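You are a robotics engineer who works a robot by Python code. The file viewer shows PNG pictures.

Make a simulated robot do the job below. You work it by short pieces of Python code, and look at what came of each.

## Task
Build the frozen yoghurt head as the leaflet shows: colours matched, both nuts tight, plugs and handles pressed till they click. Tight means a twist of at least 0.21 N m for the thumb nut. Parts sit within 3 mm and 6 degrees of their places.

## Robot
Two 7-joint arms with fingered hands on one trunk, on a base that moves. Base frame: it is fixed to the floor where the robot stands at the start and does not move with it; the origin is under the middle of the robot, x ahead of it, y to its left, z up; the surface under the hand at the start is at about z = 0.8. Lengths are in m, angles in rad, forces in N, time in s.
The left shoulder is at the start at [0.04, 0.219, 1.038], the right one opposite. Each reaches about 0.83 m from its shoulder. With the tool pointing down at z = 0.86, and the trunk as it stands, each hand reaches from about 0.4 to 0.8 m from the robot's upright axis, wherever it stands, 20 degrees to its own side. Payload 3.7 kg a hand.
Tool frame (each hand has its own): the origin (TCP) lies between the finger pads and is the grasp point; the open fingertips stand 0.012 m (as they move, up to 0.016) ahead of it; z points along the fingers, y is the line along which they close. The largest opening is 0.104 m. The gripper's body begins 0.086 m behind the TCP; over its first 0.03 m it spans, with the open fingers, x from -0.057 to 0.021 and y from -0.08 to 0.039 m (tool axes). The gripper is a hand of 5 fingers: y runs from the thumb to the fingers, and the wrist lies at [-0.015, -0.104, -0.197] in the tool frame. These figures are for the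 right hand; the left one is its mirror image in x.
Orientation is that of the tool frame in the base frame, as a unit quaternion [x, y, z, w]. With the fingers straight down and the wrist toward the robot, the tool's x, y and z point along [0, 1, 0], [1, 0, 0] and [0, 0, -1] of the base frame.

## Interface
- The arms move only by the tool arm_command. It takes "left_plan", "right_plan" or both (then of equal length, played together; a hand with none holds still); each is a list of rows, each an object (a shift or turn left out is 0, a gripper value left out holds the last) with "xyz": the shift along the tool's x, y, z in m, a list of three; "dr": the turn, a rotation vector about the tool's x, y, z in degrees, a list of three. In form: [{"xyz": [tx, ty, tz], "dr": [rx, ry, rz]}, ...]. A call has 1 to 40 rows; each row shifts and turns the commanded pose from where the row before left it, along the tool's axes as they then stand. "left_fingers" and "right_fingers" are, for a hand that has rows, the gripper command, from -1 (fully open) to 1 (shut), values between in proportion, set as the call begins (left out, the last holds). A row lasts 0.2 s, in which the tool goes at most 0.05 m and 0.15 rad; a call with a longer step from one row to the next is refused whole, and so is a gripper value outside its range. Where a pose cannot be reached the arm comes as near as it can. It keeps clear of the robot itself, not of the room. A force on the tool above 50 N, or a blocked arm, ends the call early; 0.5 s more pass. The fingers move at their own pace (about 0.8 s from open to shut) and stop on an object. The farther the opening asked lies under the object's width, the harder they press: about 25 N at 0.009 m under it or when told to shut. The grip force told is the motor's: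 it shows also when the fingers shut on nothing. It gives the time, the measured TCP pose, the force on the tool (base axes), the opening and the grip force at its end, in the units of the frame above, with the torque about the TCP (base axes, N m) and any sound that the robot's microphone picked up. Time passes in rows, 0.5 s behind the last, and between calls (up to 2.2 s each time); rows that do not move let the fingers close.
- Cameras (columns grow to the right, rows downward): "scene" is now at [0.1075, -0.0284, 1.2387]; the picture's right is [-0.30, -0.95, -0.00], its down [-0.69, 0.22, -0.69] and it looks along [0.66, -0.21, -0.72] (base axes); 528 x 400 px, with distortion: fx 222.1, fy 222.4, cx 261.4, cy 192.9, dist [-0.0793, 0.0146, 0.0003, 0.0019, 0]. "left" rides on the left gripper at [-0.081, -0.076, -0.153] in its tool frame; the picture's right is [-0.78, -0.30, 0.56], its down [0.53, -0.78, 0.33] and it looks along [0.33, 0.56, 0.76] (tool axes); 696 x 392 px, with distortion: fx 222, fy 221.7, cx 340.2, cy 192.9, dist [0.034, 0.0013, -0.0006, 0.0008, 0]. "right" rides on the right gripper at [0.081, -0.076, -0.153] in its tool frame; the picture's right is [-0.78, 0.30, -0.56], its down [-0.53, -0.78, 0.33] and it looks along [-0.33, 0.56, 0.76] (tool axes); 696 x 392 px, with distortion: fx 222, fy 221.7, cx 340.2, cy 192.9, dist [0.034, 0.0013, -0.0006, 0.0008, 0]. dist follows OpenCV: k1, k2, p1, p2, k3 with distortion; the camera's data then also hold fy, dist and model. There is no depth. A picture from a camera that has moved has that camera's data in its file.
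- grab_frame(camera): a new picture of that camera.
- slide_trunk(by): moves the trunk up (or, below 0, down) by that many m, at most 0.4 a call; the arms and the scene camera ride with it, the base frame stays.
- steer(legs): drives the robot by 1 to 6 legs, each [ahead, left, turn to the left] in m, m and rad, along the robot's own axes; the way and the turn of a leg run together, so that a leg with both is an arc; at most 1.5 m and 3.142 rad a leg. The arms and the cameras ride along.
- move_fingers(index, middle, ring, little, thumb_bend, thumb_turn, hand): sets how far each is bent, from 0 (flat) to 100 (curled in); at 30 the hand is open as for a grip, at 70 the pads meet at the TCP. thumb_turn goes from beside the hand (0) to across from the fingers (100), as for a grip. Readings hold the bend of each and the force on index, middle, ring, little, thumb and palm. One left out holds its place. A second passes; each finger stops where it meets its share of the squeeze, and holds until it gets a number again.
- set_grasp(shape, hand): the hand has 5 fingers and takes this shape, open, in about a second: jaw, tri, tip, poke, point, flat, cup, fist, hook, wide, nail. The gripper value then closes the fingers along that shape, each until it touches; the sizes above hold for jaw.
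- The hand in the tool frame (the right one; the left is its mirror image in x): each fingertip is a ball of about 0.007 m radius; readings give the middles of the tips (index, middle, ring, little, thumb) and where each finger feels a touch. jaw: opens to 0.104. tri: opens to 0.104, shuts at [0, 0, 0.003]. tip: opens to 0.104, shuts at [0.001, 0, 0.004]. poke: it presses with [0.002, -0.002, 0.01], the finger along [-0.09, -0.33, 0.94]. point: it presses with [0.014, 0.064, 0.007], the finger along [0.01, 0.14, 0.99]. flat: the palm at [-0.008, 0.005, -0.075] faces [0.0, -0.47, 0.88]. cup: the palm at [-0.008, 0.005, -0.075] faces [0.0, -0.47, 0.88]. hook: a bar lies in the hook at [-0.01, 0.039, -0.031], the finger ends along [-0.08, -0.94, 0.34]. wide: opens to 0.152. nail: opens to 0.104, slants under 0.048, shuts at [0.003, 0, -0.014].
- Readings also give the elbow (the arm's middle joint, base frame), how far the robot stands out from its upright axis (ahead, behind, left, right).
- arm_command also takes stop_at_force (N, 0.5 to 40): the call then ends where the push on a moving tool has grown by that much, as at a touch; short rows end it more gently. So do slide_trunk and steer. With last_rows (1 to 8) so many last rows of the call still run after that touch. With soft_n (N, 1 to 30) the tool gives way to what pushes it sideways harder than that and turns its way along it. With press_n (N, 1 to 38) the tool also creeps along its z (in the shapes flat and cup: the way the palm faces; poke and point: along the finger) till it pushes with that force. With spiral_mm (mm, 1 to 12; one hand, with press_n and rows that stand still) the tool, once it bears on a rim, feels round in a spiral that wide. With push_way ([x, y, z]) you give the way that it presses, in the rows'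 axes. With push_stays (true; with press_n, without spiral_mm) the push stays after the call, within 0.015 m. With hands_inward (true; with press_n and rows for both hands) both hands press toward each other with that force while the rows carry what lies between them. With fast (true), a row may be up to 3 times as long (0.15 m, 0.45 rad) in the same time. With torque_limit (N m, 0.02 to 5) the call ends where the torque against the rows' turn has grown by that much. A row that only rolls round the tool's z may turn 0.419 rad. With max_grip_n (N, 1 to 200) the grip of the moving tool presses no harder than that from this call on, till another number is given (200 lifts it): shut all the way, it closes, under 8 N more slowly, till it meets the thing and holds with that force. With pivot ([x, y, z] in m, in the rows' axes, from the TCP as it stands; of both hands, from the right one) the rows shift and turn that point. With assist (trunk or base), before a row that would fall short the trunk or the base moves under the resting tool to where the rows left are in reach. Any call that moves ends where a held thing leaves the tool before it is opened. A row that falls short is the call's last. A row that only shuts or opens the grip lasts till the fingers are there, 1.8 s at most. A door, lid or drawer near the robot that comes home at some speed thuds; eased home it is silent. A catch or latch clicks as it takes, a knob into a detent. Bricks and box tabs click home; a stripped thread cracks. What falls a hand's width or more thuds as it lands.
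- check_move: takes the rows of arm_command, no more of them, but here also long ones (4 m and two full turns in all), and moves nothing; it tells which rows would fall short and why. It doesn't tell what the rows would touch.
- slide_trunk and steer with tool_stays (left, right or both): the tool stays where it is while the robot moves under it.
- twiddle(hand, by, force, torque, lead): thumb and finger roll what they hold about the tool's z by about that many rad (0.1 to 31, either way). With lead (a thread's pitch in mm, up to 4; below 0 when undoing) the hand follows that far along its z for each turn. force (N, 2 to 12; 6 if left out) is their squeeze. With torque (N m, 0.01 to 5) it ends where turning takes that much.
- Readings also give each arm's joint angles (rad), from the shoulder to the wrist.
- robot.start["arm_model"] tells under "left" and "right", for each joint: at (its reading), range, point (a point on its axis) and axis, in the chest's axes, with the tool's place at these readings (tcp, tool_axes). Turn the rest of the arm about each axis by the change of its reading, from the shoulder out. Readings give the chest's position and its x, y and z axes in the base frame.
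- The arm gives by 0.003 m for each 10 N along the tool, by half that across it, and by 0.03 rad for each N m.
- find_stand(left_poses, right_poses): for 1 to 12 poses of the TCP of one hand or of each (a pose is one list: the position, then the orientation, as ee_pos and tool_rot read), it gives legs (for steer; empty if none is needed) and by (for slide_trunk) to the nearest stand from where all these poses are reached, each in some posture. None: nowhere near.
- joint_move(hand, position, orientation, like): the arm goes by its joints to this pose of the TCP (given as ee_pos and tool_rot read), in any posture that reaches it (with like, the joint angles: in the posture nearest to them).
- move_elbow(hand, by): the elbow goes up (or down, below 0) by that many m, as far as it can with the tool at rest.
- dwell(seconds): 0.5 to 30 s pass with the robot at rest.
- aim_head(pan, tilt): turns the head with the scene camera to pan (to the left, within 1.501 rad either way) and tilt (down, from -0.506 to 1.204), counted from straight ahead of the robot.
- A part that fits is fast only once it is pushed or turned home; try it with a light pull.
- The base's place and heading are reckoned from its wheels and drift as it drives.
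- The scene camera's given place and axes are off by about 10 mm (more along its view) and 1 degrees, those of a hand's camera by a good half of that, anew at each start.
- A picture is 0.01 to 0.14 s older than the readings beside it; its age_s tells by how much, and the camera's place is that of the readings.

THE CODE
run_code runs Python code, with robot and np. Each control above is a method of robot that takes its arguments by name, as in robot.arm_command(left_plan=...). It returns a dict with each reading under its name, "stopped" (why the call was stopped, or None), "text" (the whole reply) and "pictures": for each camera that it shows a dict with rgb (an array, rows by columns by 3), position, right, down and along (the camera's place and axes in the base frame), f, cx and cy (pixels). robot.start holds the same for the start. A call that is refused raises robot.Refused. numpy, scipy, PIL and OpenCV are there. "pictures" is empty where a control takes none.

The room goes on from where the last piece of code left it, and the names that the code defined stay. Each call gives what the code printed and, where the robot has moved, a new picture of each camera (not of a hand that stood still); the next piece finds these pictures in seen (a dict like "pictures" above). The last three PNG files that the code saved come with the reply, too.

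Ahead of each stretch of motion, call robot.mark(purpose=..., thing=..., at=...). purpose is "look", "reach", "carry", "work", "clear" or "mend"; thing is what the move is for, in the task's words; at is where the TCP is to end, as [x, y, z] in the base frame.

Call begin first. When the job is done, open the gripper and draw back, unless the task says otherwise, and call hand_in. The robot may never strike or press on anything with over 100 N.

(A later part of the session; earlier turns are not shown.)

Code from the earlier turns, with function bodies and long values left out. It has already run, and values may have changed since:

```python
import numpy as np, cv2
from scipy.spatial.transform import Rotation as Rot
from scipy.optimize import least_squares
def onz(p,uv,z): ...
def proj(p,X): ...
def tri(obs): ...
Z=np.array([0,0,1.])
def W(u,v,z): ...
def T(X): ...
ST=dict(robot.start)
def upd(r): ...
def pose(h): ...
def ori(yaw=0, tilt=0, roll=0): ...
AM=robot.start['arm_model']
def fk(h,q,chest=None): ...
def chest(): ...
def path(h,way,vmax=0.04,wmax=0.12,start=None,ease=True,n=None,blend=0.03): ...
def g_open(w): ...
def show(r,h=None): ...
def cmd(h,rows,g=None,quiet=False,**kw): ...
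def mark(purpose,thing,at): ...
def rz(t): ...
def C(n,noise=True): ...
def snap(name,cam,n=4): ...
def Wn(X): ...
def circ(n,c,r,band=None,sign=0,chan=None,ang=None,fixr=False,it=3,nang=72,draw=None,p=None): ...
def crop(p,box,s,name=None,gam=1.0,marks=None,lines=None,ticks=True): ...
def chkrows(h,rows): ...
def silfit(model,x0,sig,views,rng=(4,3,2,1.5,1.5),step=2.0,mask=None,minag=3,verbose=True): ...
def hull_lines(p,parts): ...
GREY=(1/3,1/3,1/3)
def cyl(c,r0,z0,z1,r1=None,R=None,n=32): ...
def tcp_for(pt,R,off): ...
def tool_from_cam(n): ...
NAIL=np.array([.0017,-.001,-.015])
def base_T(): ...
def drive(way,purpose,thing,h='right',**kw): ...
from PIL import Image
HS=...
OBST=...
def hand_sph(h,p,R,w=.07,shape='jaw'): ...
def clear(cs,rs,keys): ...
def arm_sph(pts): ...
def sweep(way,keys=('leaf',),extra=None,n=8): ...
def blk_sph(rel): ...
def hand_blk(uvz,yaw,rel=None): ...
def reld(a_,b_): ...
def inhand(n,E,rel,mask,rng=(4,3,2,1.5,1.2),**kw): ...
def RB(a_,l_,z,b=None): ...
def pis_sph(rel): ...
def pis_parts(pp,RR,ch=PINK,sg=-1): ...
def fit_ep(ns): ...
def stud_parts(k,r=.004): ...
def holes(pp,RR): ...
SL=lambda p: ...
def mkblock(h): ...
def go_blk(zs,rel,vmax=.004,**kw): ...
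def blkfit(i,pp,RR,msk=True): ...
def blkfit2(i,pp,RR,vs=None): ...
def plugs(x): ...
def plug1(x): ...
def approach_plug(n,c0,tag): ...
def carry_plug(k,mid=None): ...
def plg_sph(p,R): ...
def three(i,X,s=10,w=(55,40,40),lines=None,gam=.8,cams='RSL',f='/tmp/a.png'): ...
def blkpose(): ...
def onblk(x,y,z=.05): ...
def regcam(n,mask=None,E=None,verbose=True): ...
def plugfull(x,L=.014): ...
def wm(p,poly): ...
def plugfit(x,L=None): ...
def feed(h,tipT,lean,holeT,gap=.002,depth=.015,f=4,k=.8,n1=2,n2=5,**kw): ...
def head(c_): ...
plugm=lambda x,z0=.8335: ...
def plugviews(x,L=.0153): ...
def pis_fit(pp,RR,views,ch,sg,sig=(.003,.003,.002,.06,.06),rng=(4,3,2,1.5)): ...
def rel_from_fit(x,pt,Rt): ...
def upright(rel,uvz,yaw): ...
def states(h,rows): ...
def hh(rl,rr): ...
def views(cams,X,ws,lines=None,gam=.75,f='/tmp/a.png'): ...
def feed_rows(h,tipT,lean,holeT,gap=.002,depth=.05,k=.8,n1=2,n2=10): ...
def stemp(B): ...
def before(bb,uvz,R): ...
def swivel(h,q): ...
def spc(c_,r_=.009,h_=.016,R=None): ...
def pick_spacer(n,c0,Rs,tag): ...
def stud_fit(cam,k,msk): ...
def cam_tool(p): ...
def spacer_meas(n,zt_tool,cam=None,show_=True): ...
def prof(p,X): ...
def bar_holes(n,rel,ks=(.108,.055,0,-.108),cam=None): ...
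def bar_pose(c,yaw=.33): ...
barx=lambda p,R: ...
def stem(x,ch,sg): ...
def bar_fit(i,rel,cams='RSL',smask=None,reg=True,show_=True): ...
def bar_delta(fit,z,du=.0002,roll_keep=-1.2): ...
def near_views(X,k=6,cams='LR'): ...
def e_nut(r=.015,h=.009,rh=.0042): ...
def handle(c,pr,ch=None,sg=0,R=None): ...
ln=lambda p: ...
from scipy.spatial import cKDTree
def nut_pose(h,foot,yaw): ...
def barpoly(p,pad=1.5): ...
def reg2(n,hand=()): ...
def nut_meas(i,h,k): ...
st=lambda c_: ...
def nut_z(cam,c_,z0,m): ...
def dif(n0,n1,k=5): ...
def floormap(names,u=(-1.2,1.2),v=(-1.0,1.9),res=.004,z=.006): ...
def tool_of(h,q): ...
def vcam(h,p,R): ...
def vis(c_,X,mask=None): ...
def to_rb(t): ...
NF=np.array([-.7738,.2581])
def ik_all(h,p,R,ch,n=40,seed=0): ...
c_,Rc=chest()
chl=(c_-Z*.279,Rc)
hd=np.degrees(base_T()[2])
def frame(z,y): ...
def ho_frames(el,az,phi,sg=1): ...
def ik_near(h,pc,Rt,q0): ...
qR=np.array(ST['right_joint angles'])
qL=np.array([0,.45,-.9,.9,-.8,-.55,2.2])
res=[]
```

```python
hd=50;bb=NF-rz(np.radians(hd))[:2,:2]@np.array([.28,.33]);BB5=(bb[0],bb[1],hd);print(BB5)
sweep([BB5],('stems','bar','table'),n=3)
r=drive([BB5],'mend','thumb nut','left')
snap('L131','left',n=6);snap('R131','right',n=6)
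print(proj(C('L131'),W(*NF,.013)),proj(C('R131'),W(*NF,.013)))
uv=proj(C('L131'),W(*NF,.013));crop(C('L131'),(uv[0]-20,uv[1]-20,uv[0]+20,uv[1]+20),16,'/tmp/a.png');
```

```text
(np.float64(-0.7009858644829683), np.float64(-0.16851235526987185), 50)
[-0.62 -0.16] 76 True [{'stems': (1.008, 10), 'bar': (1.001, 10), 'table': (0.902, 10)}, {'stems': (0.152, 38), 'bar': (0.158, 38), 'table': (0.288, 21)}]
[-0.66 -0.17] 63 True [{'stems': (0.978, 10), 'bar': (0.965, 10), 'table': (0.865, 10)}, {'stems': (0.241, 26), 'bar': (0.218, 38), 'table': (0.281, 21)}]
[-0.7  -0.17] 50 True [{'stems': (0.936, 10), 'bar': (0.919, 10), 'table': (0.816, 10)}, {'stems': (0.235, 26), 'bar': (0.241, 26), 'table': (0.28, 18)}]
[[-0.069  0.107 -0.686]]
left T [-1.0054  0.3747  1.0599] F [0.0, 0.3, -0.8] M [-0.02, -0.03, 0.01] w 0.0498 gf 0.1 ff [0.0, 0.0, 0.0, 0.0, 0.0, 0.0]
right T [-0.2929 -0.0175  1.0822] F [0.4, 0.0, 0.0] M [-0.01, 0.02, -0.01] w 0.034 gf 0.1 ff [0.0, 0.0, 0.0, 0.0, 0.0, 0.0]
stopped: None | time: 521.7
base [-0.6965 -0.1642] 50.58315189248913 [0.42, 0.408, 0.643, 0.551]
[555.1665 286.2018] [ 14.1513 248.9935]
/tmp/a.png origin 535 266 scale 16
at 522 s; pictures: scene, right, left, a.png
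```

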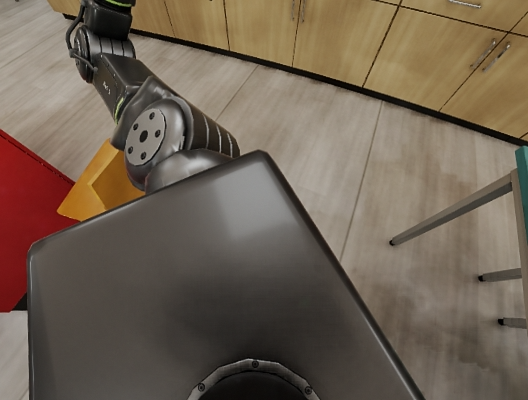

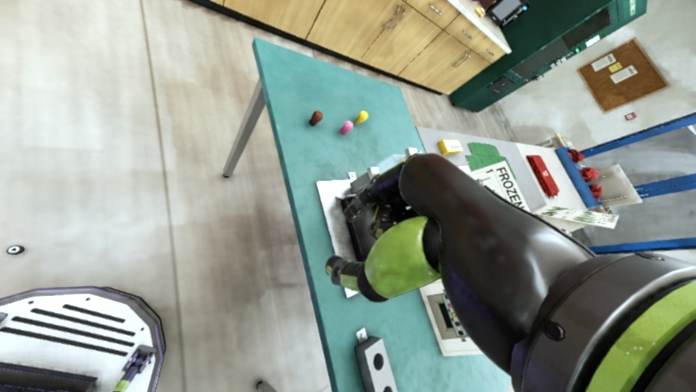

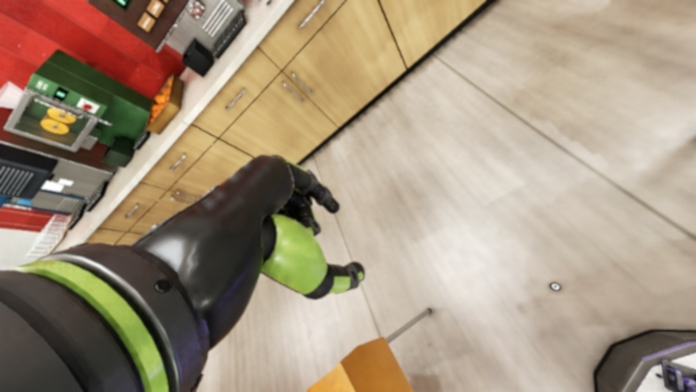

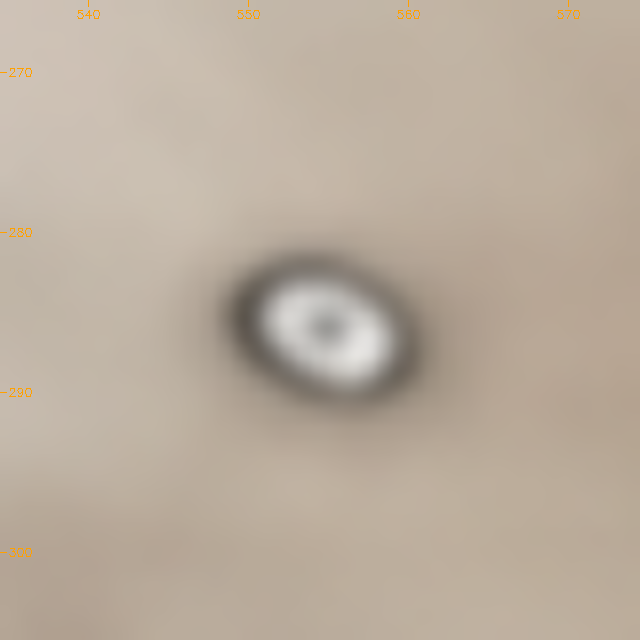

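```python
print(to_rb(np.r_[NF,0]))
hd=np.degrees(base_T()[2]);RF=ori(hd+28)
OBST['chair']=cKDTree(np.array([[-1.17-(v+.09)*.16+du,v,z] for v in np.linspace(-.11,.35,24) for z in np.linspace(0,.86,30) for du in(0.02,-.03)]))
wl=(W(*NF,.37),RF);way=[(W(*RB(.33,.45,.8)),ori(hd+33)),wl]
rl=path('left',way,vmax=.045,wmax=.12,blend=.12);print(len(rl))
t_=robot.check_move(left_plan=rl)['text'];print(t_[:400])
q=np.array(ST['left_joint angles']);c_,Rc=chest()
for i,(p,R) in enumerate(states('left',rl)):
    q,e,mg,el=ik_near('left',Rc.T@(p-c_),Rc.T@R.as_matrix(),q);t,Rm,pts=fk('left',q);ca,ra=arm_sph([Rc@x+c_ for x in pts])
    if i%2==0 or i==len(rl)-1: print(i,np.round(q,2),round(e,2),np.round(el,2),clear(ca,ra,('chair',)))
p,R=pose('right');cs,rs=hand_sph('right',p,R,.104,'tri');t_,Rm,pts=fk('right',ST['right_joint angles']);ca,ra=arm_sph([Rc@x+c_ for x in pts]);cs,rs=np.r_[cs,ca],np.r_[rs,ra]
for dz in(.1,.2,.28): print(dz,clear(cs-[0,0,dz],rs,('table','block','bar')))
```

```text
[0.2772 0.3278 0.    ]
18
every row is in reach
left fingertips at the last pose, as now bent (base frame): [[-0.194, 0.421, 0.366], [-0.218, 0.393, 0.417], [-0.234, 0.397, 0.425], [-0.244, 0.401, 0.431], [-0.223, 0.363, 0.367]]
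0 [-0.92  1.25  1.9   1.98  1.31 -1.99  0.49] 0.0 [-0.03  0.53 -0.04] {'chair': (0.091, 11)}
2 [-0.87  1.14  1.6   2.19  1.26 -1.81  0.64] 0.0 [-0.05  0.52 -0.07] {'chair': (0.062, 11)}
4 [-0.8   1.09  1.25  2.32  1.08 -1.64  0.78] 0.0 [-0.05  0.51 -0.1 ] {'chair': (0.044, 11)}
6 [-0.8   1.08  0.9   2.37  0.83 -1.46  0.94] 0.0 [-0.05  0.51 -0.1 ] {'chair': (0.039, 11)}
8 [-0.77  1.09  0.51  2.35  0.54 -1.28  1.12] 0.0 [-0.04  0.51 -0.11] {'chair': (0.037, 11)}
10 [-0.63  0.98  0.13  2.25  0.25 -1.17  1.18] 0.0 [-0.05  0.48 -0.15] {'chair': (0.022, 11)}
12 [-0.54  0.79 -0.1   2.06  0.   -1.03  1.18] 0.0 [-0.06  0.44 -0.2 ] {'chair': (0.036, 11)}
14 [-0.46  0.61 -0.23  1.8  -0.2  -0.85  1.2 ] 0.0 [-0.06  0.4  -0.24] {'chair': (0.065, 11)}
16 [-0.37  0.43 -0.28  1.46 -0.43 -0.63  1.28] 0.0 [-0.05  0.35 -0.28] {'chair': (0.109, 11)}
17 [-0.34  0.38 -0.28  1.36 -0.5  -0.57  1.31] 0.0 [-0.04  0.33 -0.29] {'chair': (0.124, 11)}
0.1 {'table': (0.177, 18), 'block': (0.204, 19), 'bar': (0.211, 7)}
0.2 {'table': (0.087, 18), 'block': (0.189, 7), 'bar': (0.207, 7)}
0.28 {'table': (0.046, 19), 'block': (0.193, 7), 'bar': (0.234, 7)}
at 522 s; pictures: scene
```

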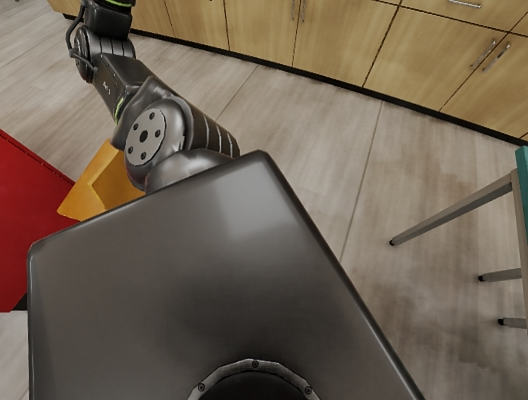

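```python
snap('S131','scene')
print([np.round(T(onz(C('L130'),uv,.795)),3) for uv in((399,162.5),(407,210),(406,290),(400,333))])
print(T(tri([(C('L130'),(399,162.5)),(C('S130'),(280,63)),(C('S131'),(108,139))])[0]))
ce=np.array([T(onz(C('L130'),uv,.795)) for uv in((399,162.5),(407,210),(406,290),(400,333))])
OBST['chair']=cKDTree(np.array([[np.interp(v,ce[::-1,1],ce[::-1,0])+du,v,z] for v in np.linspace(ce[3,1]-.01,ce[0,1]+.01,24) for z in np.linspace(0.4,.82,20) for du in(0.015,-.02)]))
way=[(W(*RB(.47,.46,.86)),ori(hd+30)),(W(*RB(.43,.38,.58)),ori(hd+28)),wl]
rl=path('left',way,vmax=.047,wmax=.12,blend=.12);print(len(rl))
t_=robot.check_move(left_plan=rl)['text'];print(t_[:60])
q=np.array(ST['left_joint angles']);c_,Rc=chest()
for i,(p,R) in enumerate(states('left',rl)):
    q,e,mg,el=ik_near('left',Rc.T@(p-c_),Rc.T@R.as_matrix(),q);t,Rm,pts=fk('left',q);ca,ra=arm_sph([Rc@x+c_ for x in pts])
    if i%2==0 or i==len(rl)-1: print(i,np.round(q,2),round(e,2),np.round(el,2),clear(ca,ra,('chair',)))
```

```text
[array([-1.236,  0.292,  0.795]), array([-1.201,  0.184,  0.795]), array([-1.179,  0.038,  0.795]), array([-1.179, -0.031,  0.795])]
[-1.1465  0.1683  0.8929]
21
left hand would fall short: row 14, 15, 16, 17, 18, 19, 20, 
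0 [-0.91  1.28  1.89  1.95  1.3  -2.    0.49] 0.0 [-0.02  0.53 -0.04] {'chair': (0.132, 11)}
2 [-0.84  1.31  1.56  2.04  1.25 -1.8   0.65] 0.0 [-0.01  0.53 -0.04] {'chair': (0.132, 11)}
4 [-0.8   1.4   1.24  2.05  1.16 -1.58  0.82] 0.0 [ 0.02  0.54 -0.03] {'chair': (0.151, 11)}
6 [-0.8   1.56  0.94  2.    1.09 -1.34  1.  ] 0.0 [0.06 0.54 0.  ] {'chair': (0.191, 11)}
8 [-0.8   1.74  0.62  1.97  0.98 -1.08  1.25] 0.0 [0.1  0.53 0.03] {'chair': (0.237, 11)}
10 [-0.83  2.13  0.16  1.96  0.71 -0.71  1.89] 0.0 [0.18 0.49 0.1 ] {'chair': (0.343, 10)}
12 [-1.15  2.37  0.12  1.91  0.33 -0.69  2.49] 0.0 [0.26 0.44 0.08] {'chair': (0.38, 10)}
14 [-1.15  2.4   0.    1.95  0.15 -0.58  2.69] 0.68 [0.26 0.44 0.08] {'chair': (0.365, 3)}
16 [-1.15  2.13  0.    2.   -0.   -0.55  2.57] 1.32 [0.2  0.49 0.05] {'chair': (0.296, 4)}
18 [-0.15  0.73 -0.69  1.54 -0.29 -0.81  1.59] 0.0 [ 0.02  0.42 -0.24] {'chair': (0.1, 11)}
20 [-0.2   0.61 -0.69  1.36 -0.51 -0.71  1.73] 0.0 [ 0.    0.39 -0.26] {'chair': (0.109, 11)}
at 522 s; pictures: scene
```

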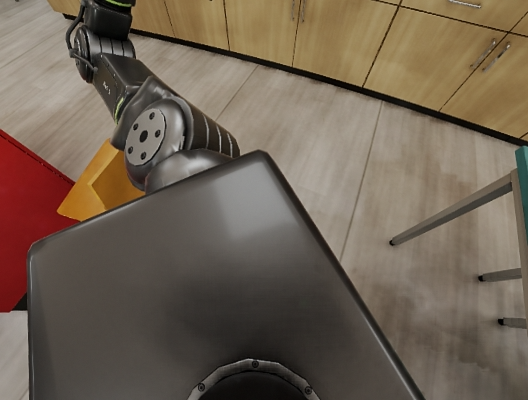

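```python
L_=[Wn(ce)]
Image.fromarray(np.hstack([crop(C('S131'),(30,110,190,250),5,lines=L_),crop(C('L131'),(290,252,450,392),5,lines=L_)])).save('/tmp/a.png')
def trace2(h,rows,keys,every=2,extra=None):
    q=np.array(ST[h+'_joint angles']);c_,Rc=chest();mn=[]
    for i,(p,R) in enumerate(states(h,rows)):
        q,e,mg,el=ik_near(h,Rc.T@(p-c_),Rc.T@R.as_matrix(),q);t,Rm,pts=fk(h,q);ca,ra=arm_sph([Rc@x+c_ for x in pts]);cs,rs=hand_sph(h,p,R,.05,'tri');cl=clear(np.r_[cs,ca],np.r_[rs,ra],keys);mn.append(min(v[0] for v in cl.values()))
        if every and(i%every==0 or i==len(rows)-1): print(i,np.round(q,2),round(e,2),np.round(el,2),cl)
    print('min clearance',min(mn),'end',np.round(q,2))
for w in([(.36,.50,.82,30)],[(.40,.50,.80,25)],[(.38,.54,.78,20)],[(.40,.52,.85,20),(.36,.44,.6,22)]):
    way=[(W(*RB(*x[:3])),ori(hd+x[3])) for x in w]+[wl];rl=path('left',way,vmax=.047,wmax=.12,blend=.12)
    print(w,len(rl),robot.check_move(left_plan=rl)['text'][:50].replace('\n',' '));trace2('left',rl,('chair',),0)
```

```text
[(0.36, 0.5, 0.82, 30)] 18 every row is in reach left fingertips at the last 
min clearance 0.033 end [-0.35  0.35 -0.23  1.36 -0.49 -0.55  1.26]
[(0.4, 0.5, 0.8, 25)] 19 every row is in reach left fingertips at the last 
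min clearance 0.045 end [-0.33  0.41 -0.33  1.36 -0.51 -0.59  1.38]
[(0.38, 0.54, 0.78, 20)] 18 every row is in reach left fingertips at the last 
min clearance 0.032 end [-0.37  0.22 -0.06  1.36 -0.44 -0.49  1.01]
[(0.4, 0.52, 0.85, 20), (0.36, 0.44, 0.6, 22)] 19 every row is in reach left fingertips at the last 
min clearance 0.046 end [-0.35  0.33 -0.21  1.36 -0.49 -0.54  1.24]
at 522 s; pictures: scene, a.png
```

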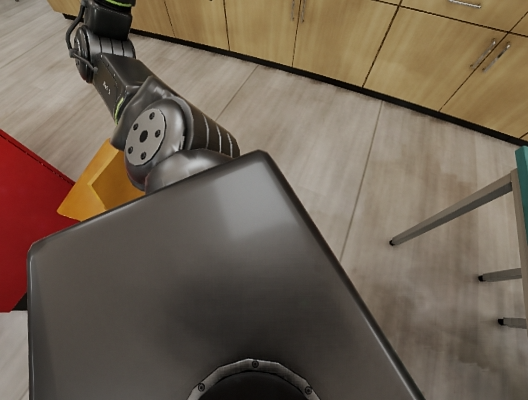

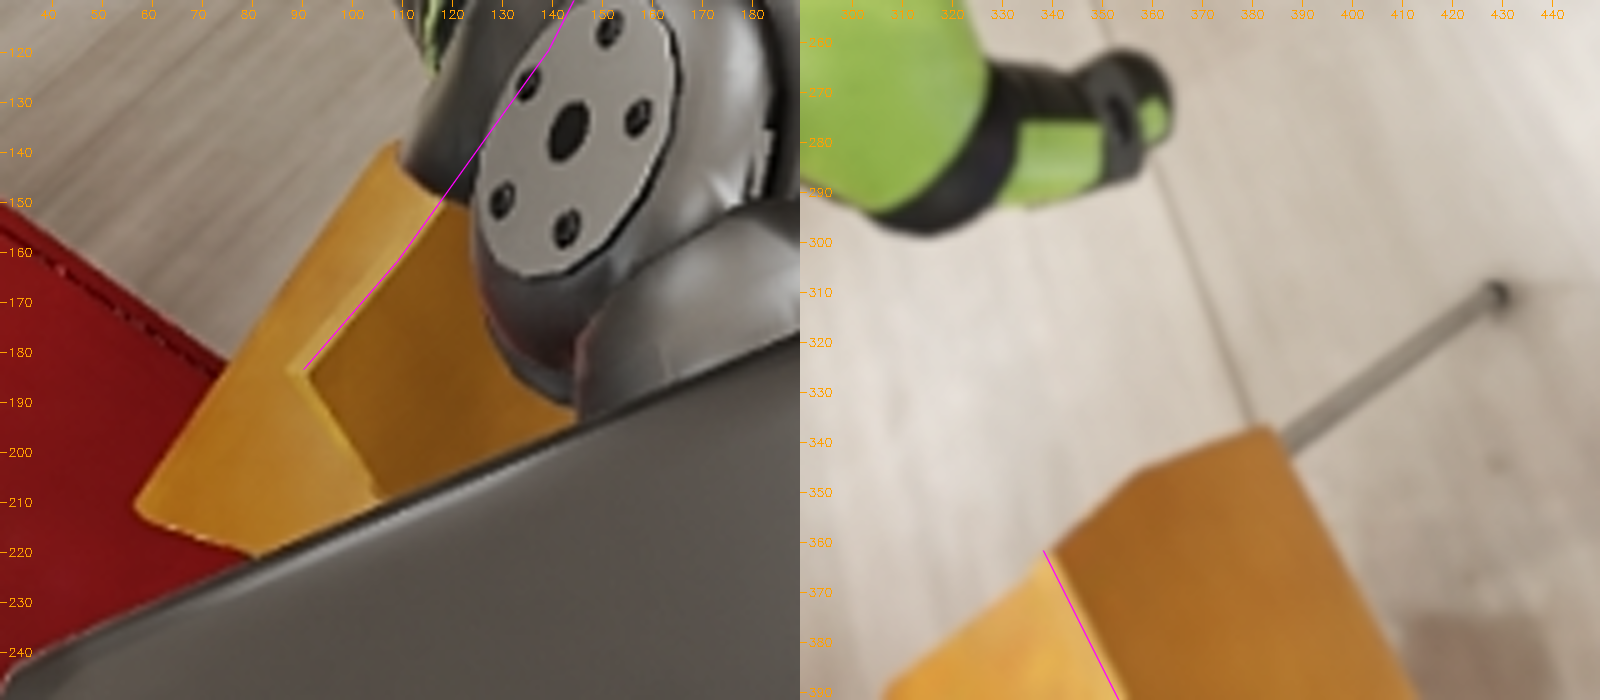

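```python
way=[(W(*RB(.37,.48,.82)),ori(hd+30)),wl];rl=path('left',way,vmax=.047,wmax=.12,blend=.12)
mark('mend','thumb nut',W(*NF,.09))
r=upd(robot.set_grasp(shape='nail',hand='left'))
r=cmd('left',rl,g=g_open(.046))
print(ST['left_joint angles'],to_rb(T(ST['left_elbow'])),ST['trunk travel left (down, up)'],to_rb(T(pose('left')[0])))
snap('L132','left');print(proj(C('L132'),W(*NF,.013)))
```

```text
left T [-0.7768  0.2602  0.3714] F [0.0, -0.1, 0.2] M [-0.01, 0.0, 0.05] w 0.0463 gf 0.0 ff [0.0, 0.0, 0.0, 0.0, 0.1, 0.1]
stopped: None | time: 527.3 | left joints allow a turn about the tool's z of: [5.76, -2.967]
[-0.304, 0.473, -0.419, 1.349, -0.522, -0.611, 1.492] [-0.031   0.357   0.7647] [-0.28, 0.191] [0.277  0.3314 0.3714]
[437.6185 267.9484]
at 527 s; pictures: scene, left
```

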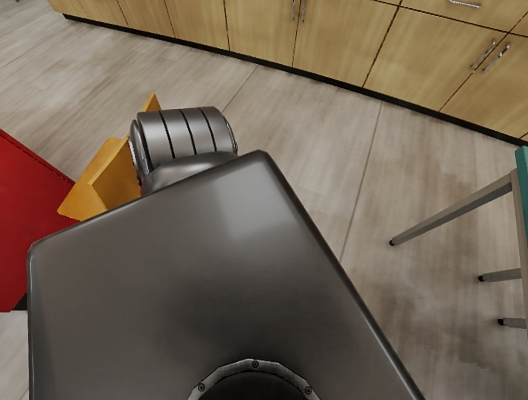

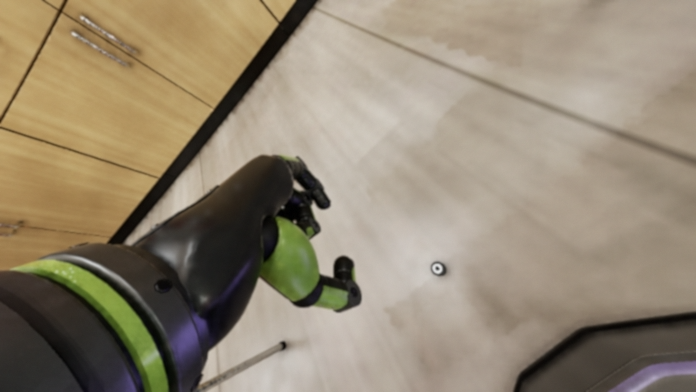

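```python
r=upd(robot.slide_trunk(by=-.275));show(r)
print(ST['trunk travel left (down, up)'],ST['chest position'])
snap('L133','left');snap('R133','right')
uv=proj(C('L133'),W(*NF,.013));print(uv);crop(C('L133'),(uv[0]-25,uv[1]-25,uv[0]+25,uv[1]+25),16,'/tmp/a.png',gam=.7);
```

```text
left T [-0.7768  0.26    0.0961] F [0.2, -0.2, 0.3] M [-0.01, 0.0, 0.01] w 0.0463 gf 0.0 ff [0.0, 0.1, 0.0, 0.0, 0.1, 0.0]
right T [-0.2938 -0.0165  0.8084] F [0.2, 0.1, -0.5] M [0.0, -0.03, 0.0] w 0.034 gf 0.0 ff [0.0, 0.0, 0.0, 0.0, 0.0, 0.0]
stopped: None | time: 531.3
[-0.005, 0.466] [-0.2441, -0.0392, 0.7689]
[383.3301 247.8691]
/tmp/a.png origin 358 222 scale 16
at 531 s; pictures: scene, right, left, a.png
```

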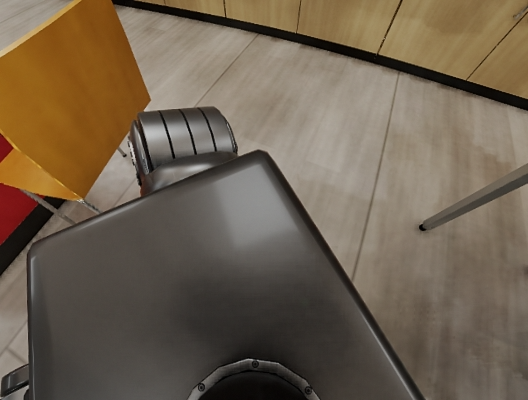

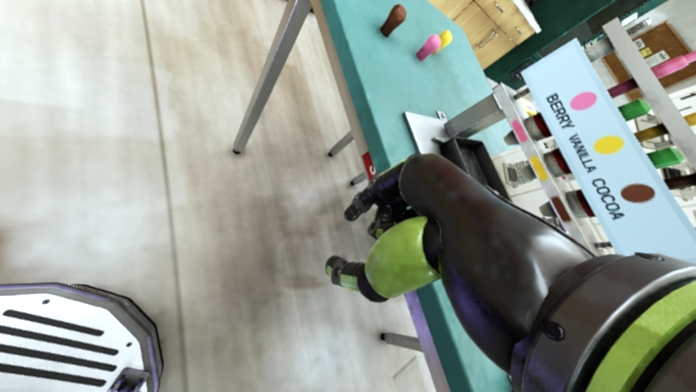

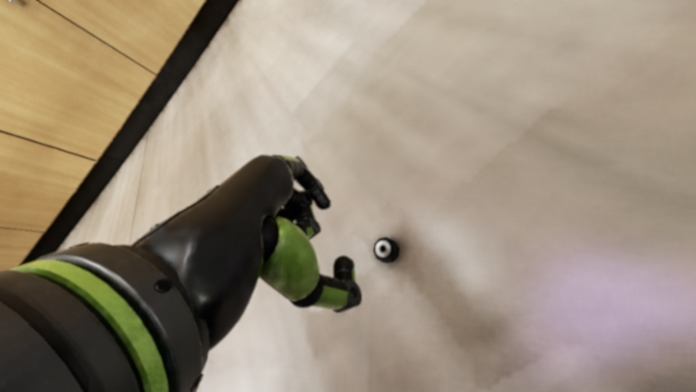

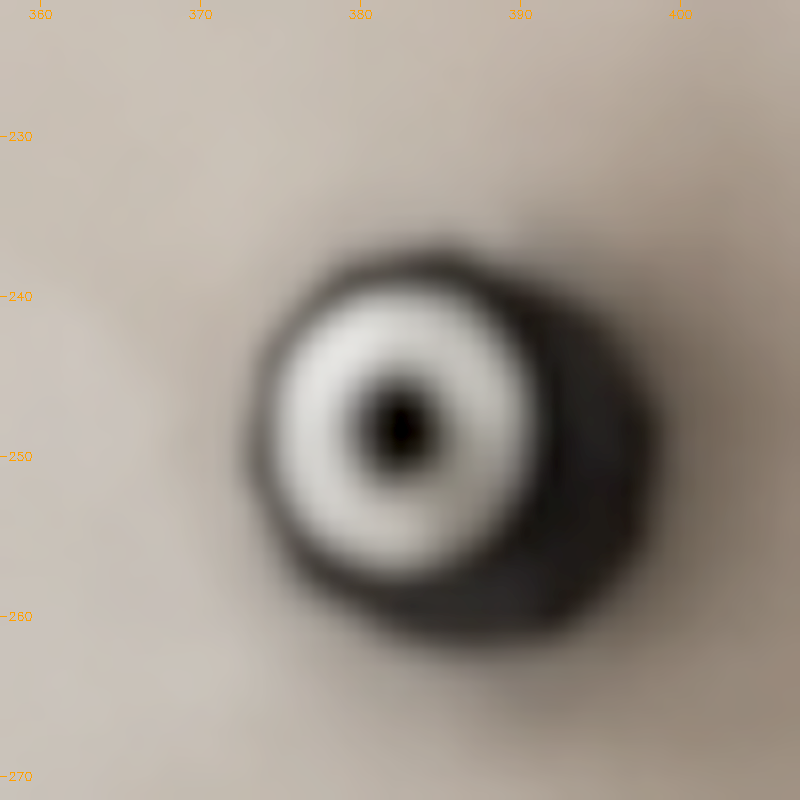

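```python
f_=circ('L133',(*NF,.013),.0105,sign=-1,band=.003);print(f_['c'],f_['r']);g_=circ('L133',f_['c'],.0042,sign=1,band=.002);print(g_['c'],g_['r'])
def nutflip(x): return [(cyl((x[0],x[1],x[3]),.015,0,.009,R=Rot.from_euler('z',x[2]),n=10),GREY,1),(cyl((x[0],x[1],x[3]),f_['r'],.009,.013),None,0)]
for ph in(0,.2,.4): x=silfit(nutflip,[*f_['c'][:2],ph,0],[.002,.002,.3,.0001],[C('L133')],rng=(2,1.5,1.2),step=1.);print(np.degrees(x[2])%36)
print(NAIL,'hand yaw',hd+28)
Gn=tcp_for((x[0],x[1],.0085),RF,NAIL*[-1,1,1]);print(T(Gn))
print(chkrows('left',path('left',[(Gn+Z*.03,RF),(Gn-Z*.004,RF)],vmax=.02))[:300])
crop(C('L133'),(360,225,410,275),16,'/tmp/a.png',gam=.7,lines=hull_lines(C('L133'),nutflip(x)));
```

```text
[-0.775   0.2584  0.013 ] 0.009679199442824641
[-0.7753  0.2587  0.013 ] 0.003783368910065783
fit [-0.7748  0.2583  0.119  -0.    ] 
  sd [0.0001 0.0001 0.0258 0.0001] pts 84 inl 72
6.818601193861738
fit [-0.7747  0.2583  0.134  -0.    ] 
  sd [0.0001 0.0001 0.0256 0.0001] pts 84 inl 72
7.678998647454915
fit [-0.7748  0.2582  0.1552 -0.    ] 
  sd [0.0001 0.0001 0.022  0.0001] pts 84 inl 76
8.895033440787099
[ 0.0017 -0.001  -0.015 ] hand yaw 78.58315189248913
[-0.7763  0.2595 -0.0065]
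every row is in reach
left fingertips at the last pose, as now bent (base frame): [[-0.194, 0.417, 0.003], [-0.218, 0.392, 0.036], [-0.234, 0.396, 0.045], [-0.244, 0.4, 0.05], [-0.221, 0.363, 0.003]]
/tmp/a.png origin 360 225 scale 16
at 531 s; pictures: scene, a.png
```

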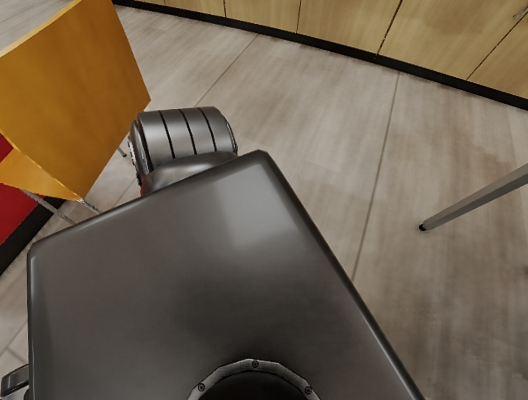

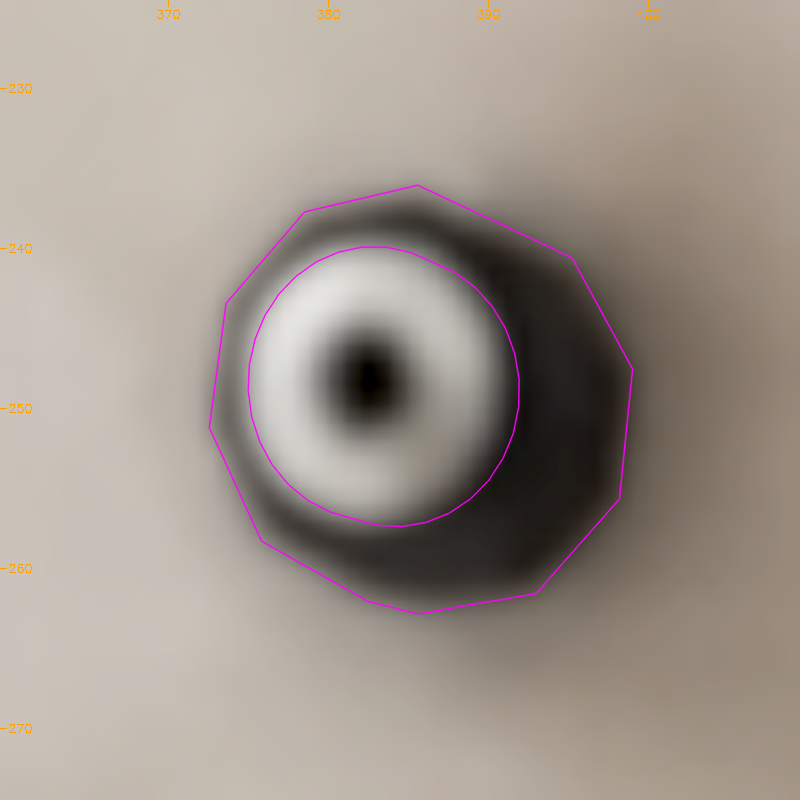

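```python
Image.fromarray(np.hstack([crop(C('L131'),(580,315,696,392),8,gam=.7),crop(C('L132'),(500,295,696,392),6,gam=.7)[:616] if False else cv2.resize(crop(C('L132'),(500,295,696,392),5,gam=.7),(980,485))[:0] if False else np.pad(crop(C('L132'),(500,295,696,392),5,gam=.7),((0,131),(0,0),(0,0)))])).save('/tmp/a.png')
for a_,b_ in(((594,374),(520,378)),((612,346),(578,328)),((612,346),(520,378)),((650,330),(578,328))):
    X,e=tri([(C('L131'),a_),(C('L132'),b_)]);t=to_rb(T(X));print(np.round(t,3),round(np.hypot(*t[:2]),3),round(np.degrees(np.arctan2(t[1],t[0]))),e)
for yw in(62,68,98):
    R_=ori(yw);G_=tcp_for((x[0],x[1],.0085),R_,NAIL*[-1,1,1]);print(yw,chkrows('left',path('left',[(G_+Z*.03,R_),(G_-Z*.004,R_)],vmax=.02))[:100].replace('\n',' '),[round(np.hypot(*to_rb(T(G_+R_.apply(o_)))[:2]),3) for o_ in([-.081,-.076,-.153],[.015,-.104,-.197])])
print(HS)
```

```text
[ 0.027  0.206 -0.297] 0.208 83 [array([ -6.6, -11.3]), array([10.8, 19.5])]
[ 0.112 -0.007 -1.003] 0.112 -4 [array([-1.4, -7. ]), array([3.5, 9.8])]
[0.14  0.219 0.07 ] 0.26 57 [array([-0.2, -0.2]), array([0.4, 0.6])]
[0.215 0.152 0.08 ] 0.263 35 [array([-0.3, -0.4]), array([0.8, 0.9])]
62 every row is in reach left fingertips at the last pose, as now bent (base frame): [[-0.187, 0.413, 0 [np.float64(0.322), np.float64(0.368)]
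68 every row is in reach left fingertips at the last pose, as now bent (base frame): [[-0.189, 0.415, 0 [np.float64(0.325), np.float64(0.358)]
98 every row is in reach left fingertips at the last pose, as now bent (base frame): [[-0.204, 0.42, 0. [np.float64(0.359), np.float64(0.328)]
[((-0.015, -0.104, -0.197), 0.05), ((-0.015, -0.083, -0.168), 0.042), ((-0.015, -0.062, -0.141), 0.037), ((-0.015, -0.045, -0.118), 0.034), ((-0.015, -0.02, -0.1), 0.033), ((-0.03, 0.01, -0.088), 0.027), ((-0.003, 0.01, -0.088), 0.027), ((-0.035, 0.04, -0.07), 0.02), ((0, 0.04, -0.07), 0.022), ((0.002, -0.035, -0.068), 0.024), ((0.085, -0.08, -0.159), 0.027), ((0.05, -0.075, -0.158), 0.018)]
at 531 s; pictures: scene, a.png
```

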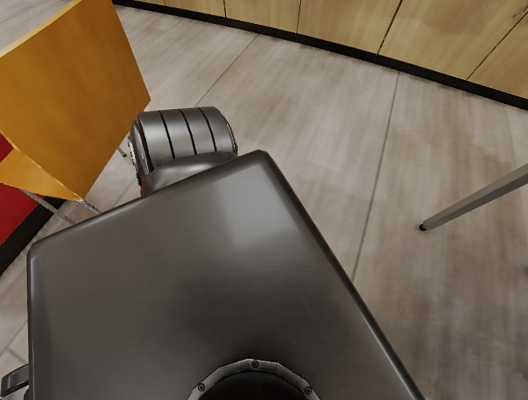

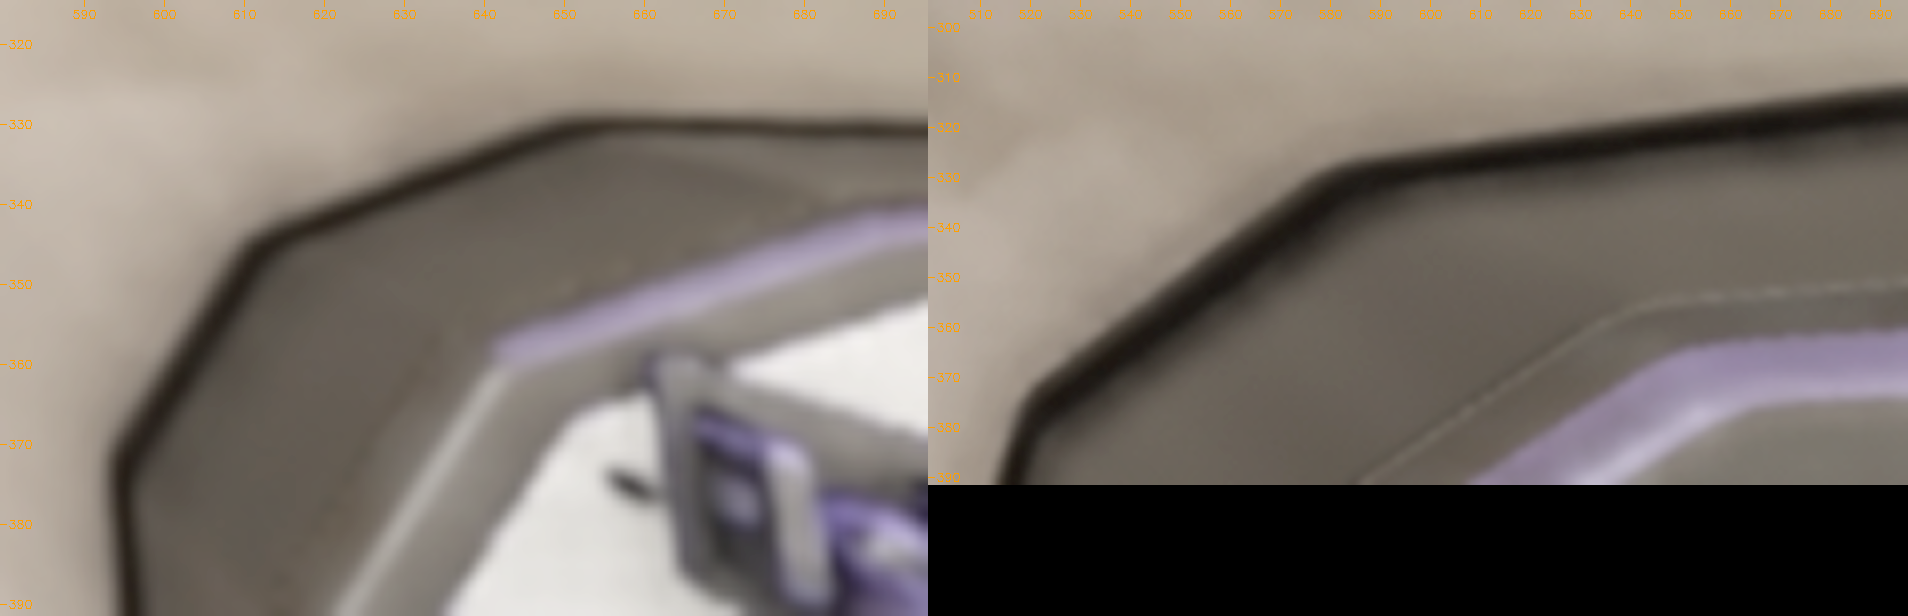

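```python
RF=ori(63);Gn=tcp_for((x[0],x[1],.0085),RF,NAIL*[-1,1,1])
mark('mend','thumb nut',Gn)
r=cmd('left',path('left',[(Gn+Z*.04,RF),(Gn+Z*.016,RF)],vmax=.02,blend=.01))
snap('L134','left');pt,Rt=tool_from_cam('L134')
f_=circ('L134',(x[0],x[1],.013),.0097,sign=-1,band=.003);print(f_['c'],f_['r'],'in tool',np.round(Rt.inv().apply(W(*f_['c'])-pt),4))
x2=silfit(nutflip,[*f_['c'][:2],x[2],0],[.002,.002,.3,.0001],[C('L134')],rng=(2,1.5,1.2),step=1.);print(np.degrees(x2[2])%36,np.round(Rt.inv().apply(W(*x2[:2],.0045)-pt),4))
print(ST['left_fingertips'],ST['left_joint angles'])
crop(C('L134'),(300,180,400,290),9,'/tmp/a.png',gam=.7,lines=hull_lines(C('L134'),nutflip(x2)));
```

```text
left T [-0.776   0.2599  0.0092] F [-0.2, 1.4, 0.4] M [0.03, 0.04, 0.0] w 0.0463 gf 0.0 ff [0.0, 0.0, 0.1, 0.0, 0.0, 0.0]
stopped: None | time: 533.0 | left joints allow a turn about the tool's z of: [0.698, -0.524]
[-0.7748  0.2566  0.013 ] 0.009642593903104471 in tool [-0.0029 -0.0008 -0.0044]
fit [-0.7747  0.2562  0.1208 -0.    ] 
  sd [0.0001 0.0001 0.0209 0.0001] pts 104 inl 67
6.923682376518948 [-0.0031 -0.0011  0.0041]
[[-0.0013, 0.0306, -0.014], [0.0088, -0.0034, -0.0476], [0.0251, -0.0069, -0.0561], [0.0356, -0.0078, -0.0611], [-0.0014, -0.031, -0.0144]] [-0.101, 0.122, 0.178, 0.7, -1.269, 0.084, 1.393]
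/tmp/a.png origin 300 180 scale 9
at 533 s; pictures: scene, left, a.png
```

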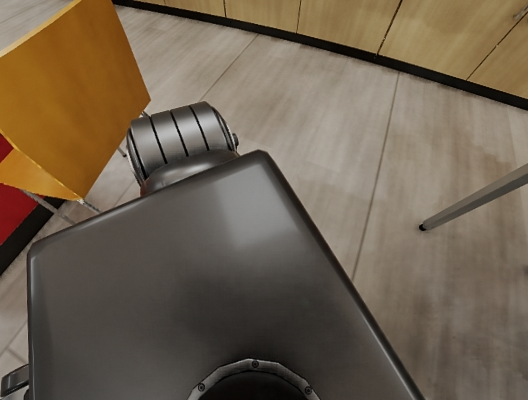

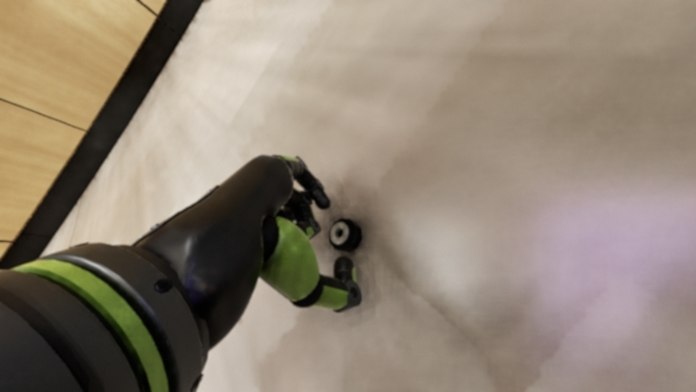

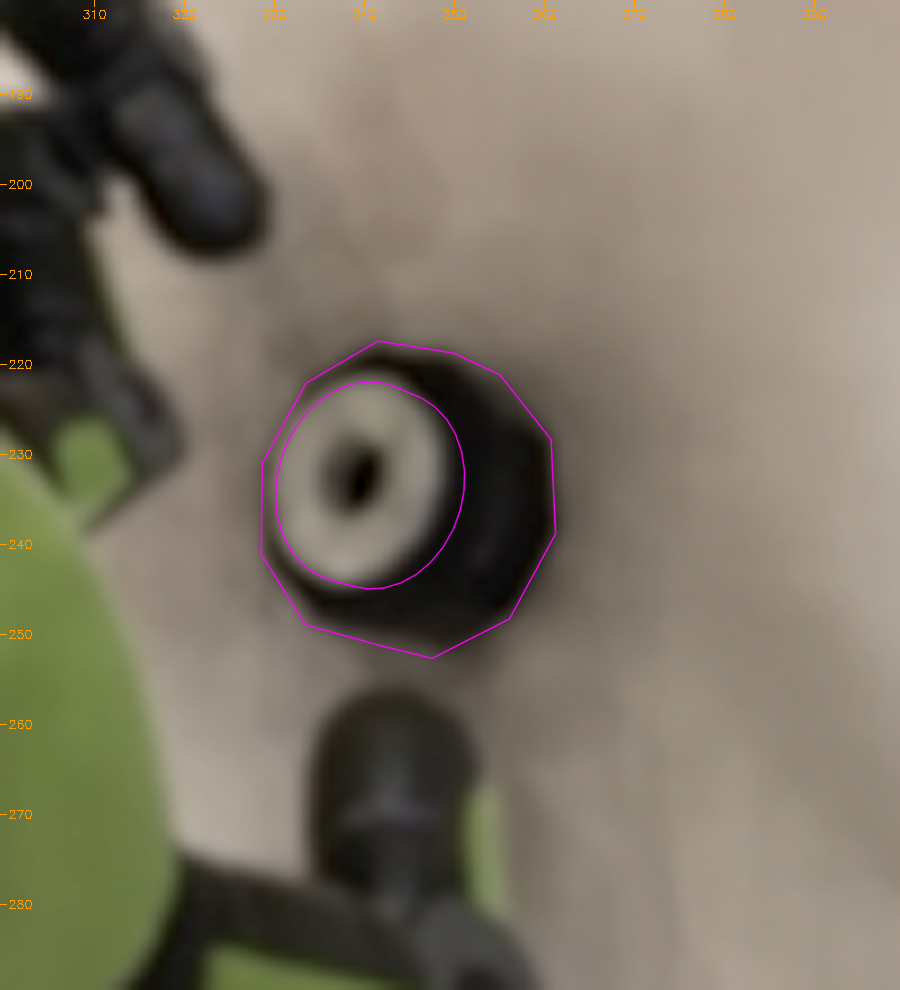

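```python
rows=[dict(xyz=[-.001,0,.006])]+[dict(xyz=[0,0,.005])]+[dict(xyz=[0,0,.0025])]*4
r=cmd('left',rows,stop_at_force=2.5)
print(r.get('left_touch'),ST['left_joint angles'])
snap('L135a','left');pt,Rt=tool_from_cam('L135a');zf=pt[2]+.0075
f_=circ('L135a',(x2[0],x2[1],zf+.013),.0097,sign=-1,band=.003);o_=Rt.inv().apply(W(*f_['c'])-pt);print(f_['c'],f_['r'],'in tool',np.round(o_,4))
if pt[2]<-.004 and abs(o_[0]+.0019)<.0022:
    r=cmd('left',[{}]*3,g=1,max_grip_n=9,press_n=2);print(ST['left_fingertips'],r.get('left_touch'))
snap('L135b','left')
Image.fromarray(np.hstack([crop(C(n),(290,180,380,290),8,gam=.7) for n in('L135a','L135b')])).save('/tmp/a.png')
```

```text
left T [-0.7748  0.2594 -0.007 ] F [-1.3, -1.4, 7.2] M [-0.1, 0.13, 0.02] w 0.0464 gf 0.0 ff [0.3, 0.0, 0.0, 0.1, 6.5, 0.0]
stopped: stopped in row 6 (left hand): the force on the tool changed by as much as was asked; the commanded pose now lies on the row's line, as far along as the tool got | time: 534.6 | left joints allow a turn about the tool's z of: [0.349, -0.349] | stopped in row 6 (left hand): the force on the tool changed by as much as was asked; the commanded pose now lies on the row's line, as far along as the tool got
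[None, None, None, None, [0.0018, -0.0257, -0.0059]] [0.028, 0.049, 0.541, 0.485, -1.196, 0.229, 0.941]
[-0.7744  0.2574  0.0138] 0.00981943709628087 in tool [-0.002  -0.0013 -0.0205]
left T [-0.7756  0.2611 -0.0036] F [0.7, -1.1, 0.7] M [0.0, -0.02, 0.01] w 0.0253 gf 6.3 ff [2.8, 0.0, 0.1, 0.0, 3.2, 0.0]
stopped: None | time: 535.8 | left joints allow a turn about the tool's z of: [0.349, -0.349]
[[-0.0024, 0.0181, -0.0136], [0.0083, -0.004, -0.0472], [0.0251, -0.0069, -0.0561], [0.0356, -0.0078, -0.0611], [-0.002, -0.0227, -0.0141]] [[-0.0019, 0.0135, -0.013], None, None, None, [-0.0024, -0.0173, -0.0143]]
at 536 s; pictures: scene, left, a.png
```

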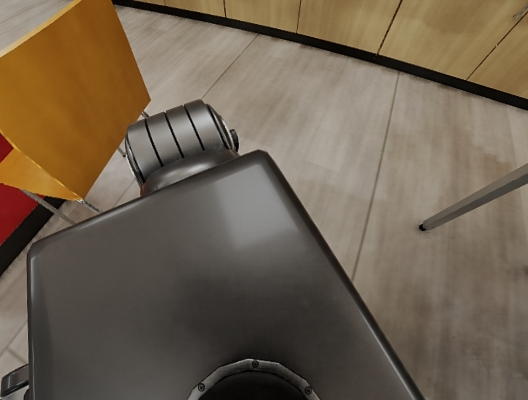

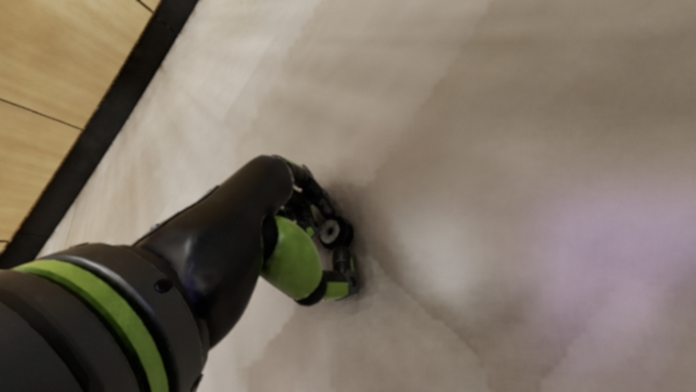

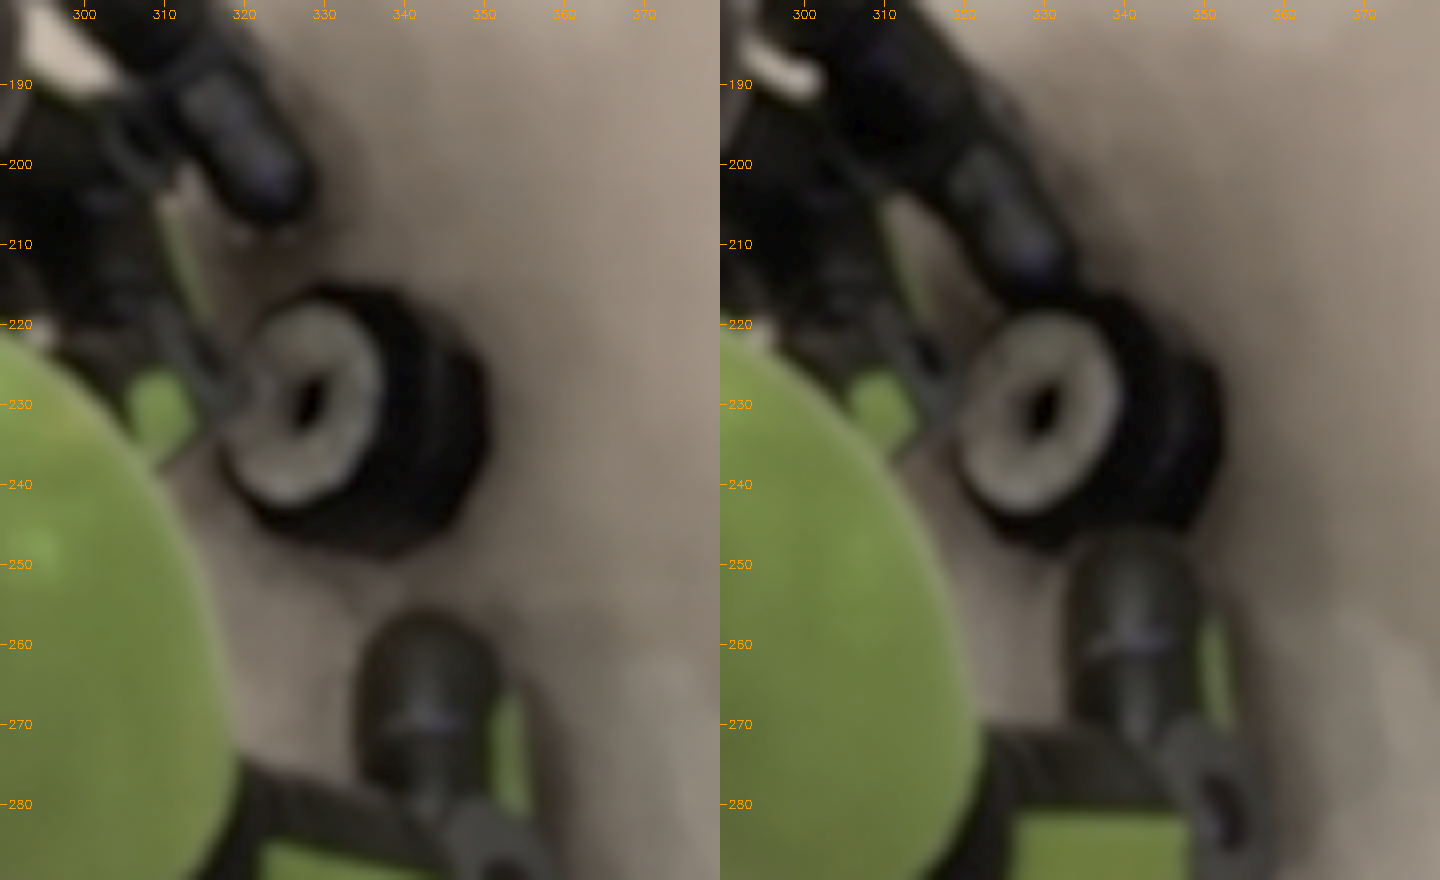

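```python
r=cmd('left',[{}]+[dict(xyz=[0,-.0005,.0018])],g=g_open(.039))
r=cmd('left',[{}]*3,press_n=3);print(ST['left_fingertips'],r.get('left_touch'),r.get('left_mean force'))
snap('L136a','left')
r=cmd('left',[{}]*3,g=1,max_grip_n=9,press_n=3.5);print(ST['left_fingertips'],r.get('left_touch'),r.get('left_mean force'))
snap('L136b','left')
for n in('L135a','L135b','L136a','L136b'):
    f_=circ(n,(-.7744,.2574,.013),.0097,sign=-1,band=.003);print(n,f_['uv'],f_['r'])
Image.fromarray(np.hstack([crop(C(n),(290,180,380,290),8,gam=.7) for n in('L136a','L136b')])).save('/tmp/a.png')
```

```text
left T [-0.7751  0.2598 -0.008 ] F [0.0, 1.2, 1.8] M [0.05, -0.05, 0.05] w 0.0406 gf 0.1 ff [2.1, 0.0, 0.0, 0.1, 0.0, 0.0]
stopped: None | time: 537.8 | left joints allow a turn about the tool's z of: [0.349, -0.349]
left T [-0.7753  0.2594 -0.0075] F [1.2, 0.4, 3.0] M [0.03, -0.07, 0.03] w 0.0403 gf 0.0 ff [2.4, 0.1, 0.0, 0.0, 0.1, 0.0]
stopped: None | time: 538.8 | left joints allow a turn about the tool's z of: [0.349, -0.349]
[[-0.0012, 0.0274, -0.0136], [0.0083, -0.004, -0.0472], [0.0251, -0.0069, -0.0561], [0.0363, -0.0087, -0.0616], [-0.0013, -0.0278, -0.0146]] [[-0.0058, 0.0235, -0.0064], None, None, None, None] [0.57, 0.7, 2.83]
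left T [-0.7752  0.2586 -0.008 ] F [-1.6, -0.9, 4.2] M [0.03, 0.0, 0.0] w 0.0258 gf 8.9 ff [12.0, 0.0, 0.0, 0.1, 10.4, 0.0]
stopped: None | time: 540.7 | left joints allow a turn about the tool's z of: [0.349, -0.349]
[[-0.0022, 0.0195, -0.0138], [0.0081, -0.0043, -0.056], [0.0245, -0.0061, -0.0628], [0.0361, -0.0078, -0.0695], [-0.0019, -0.0213, -0.0147]] [[-0.0024, 0.0147, -0.0113], None, None, None, [-0.0003, -0.0159, -0.0124]] [0.01, -0.04, 3.47]
L135a [326.9788 229.7805] 0.009871272294151613
L135b [328.881  230.6987] 0.00990455403513804
L136a [327.1553 229.7253] 0.009899084547781092
L136b [325.9236 228.9069] 0.009820299033790766
at 541 s; pictures: scene, a.png
```

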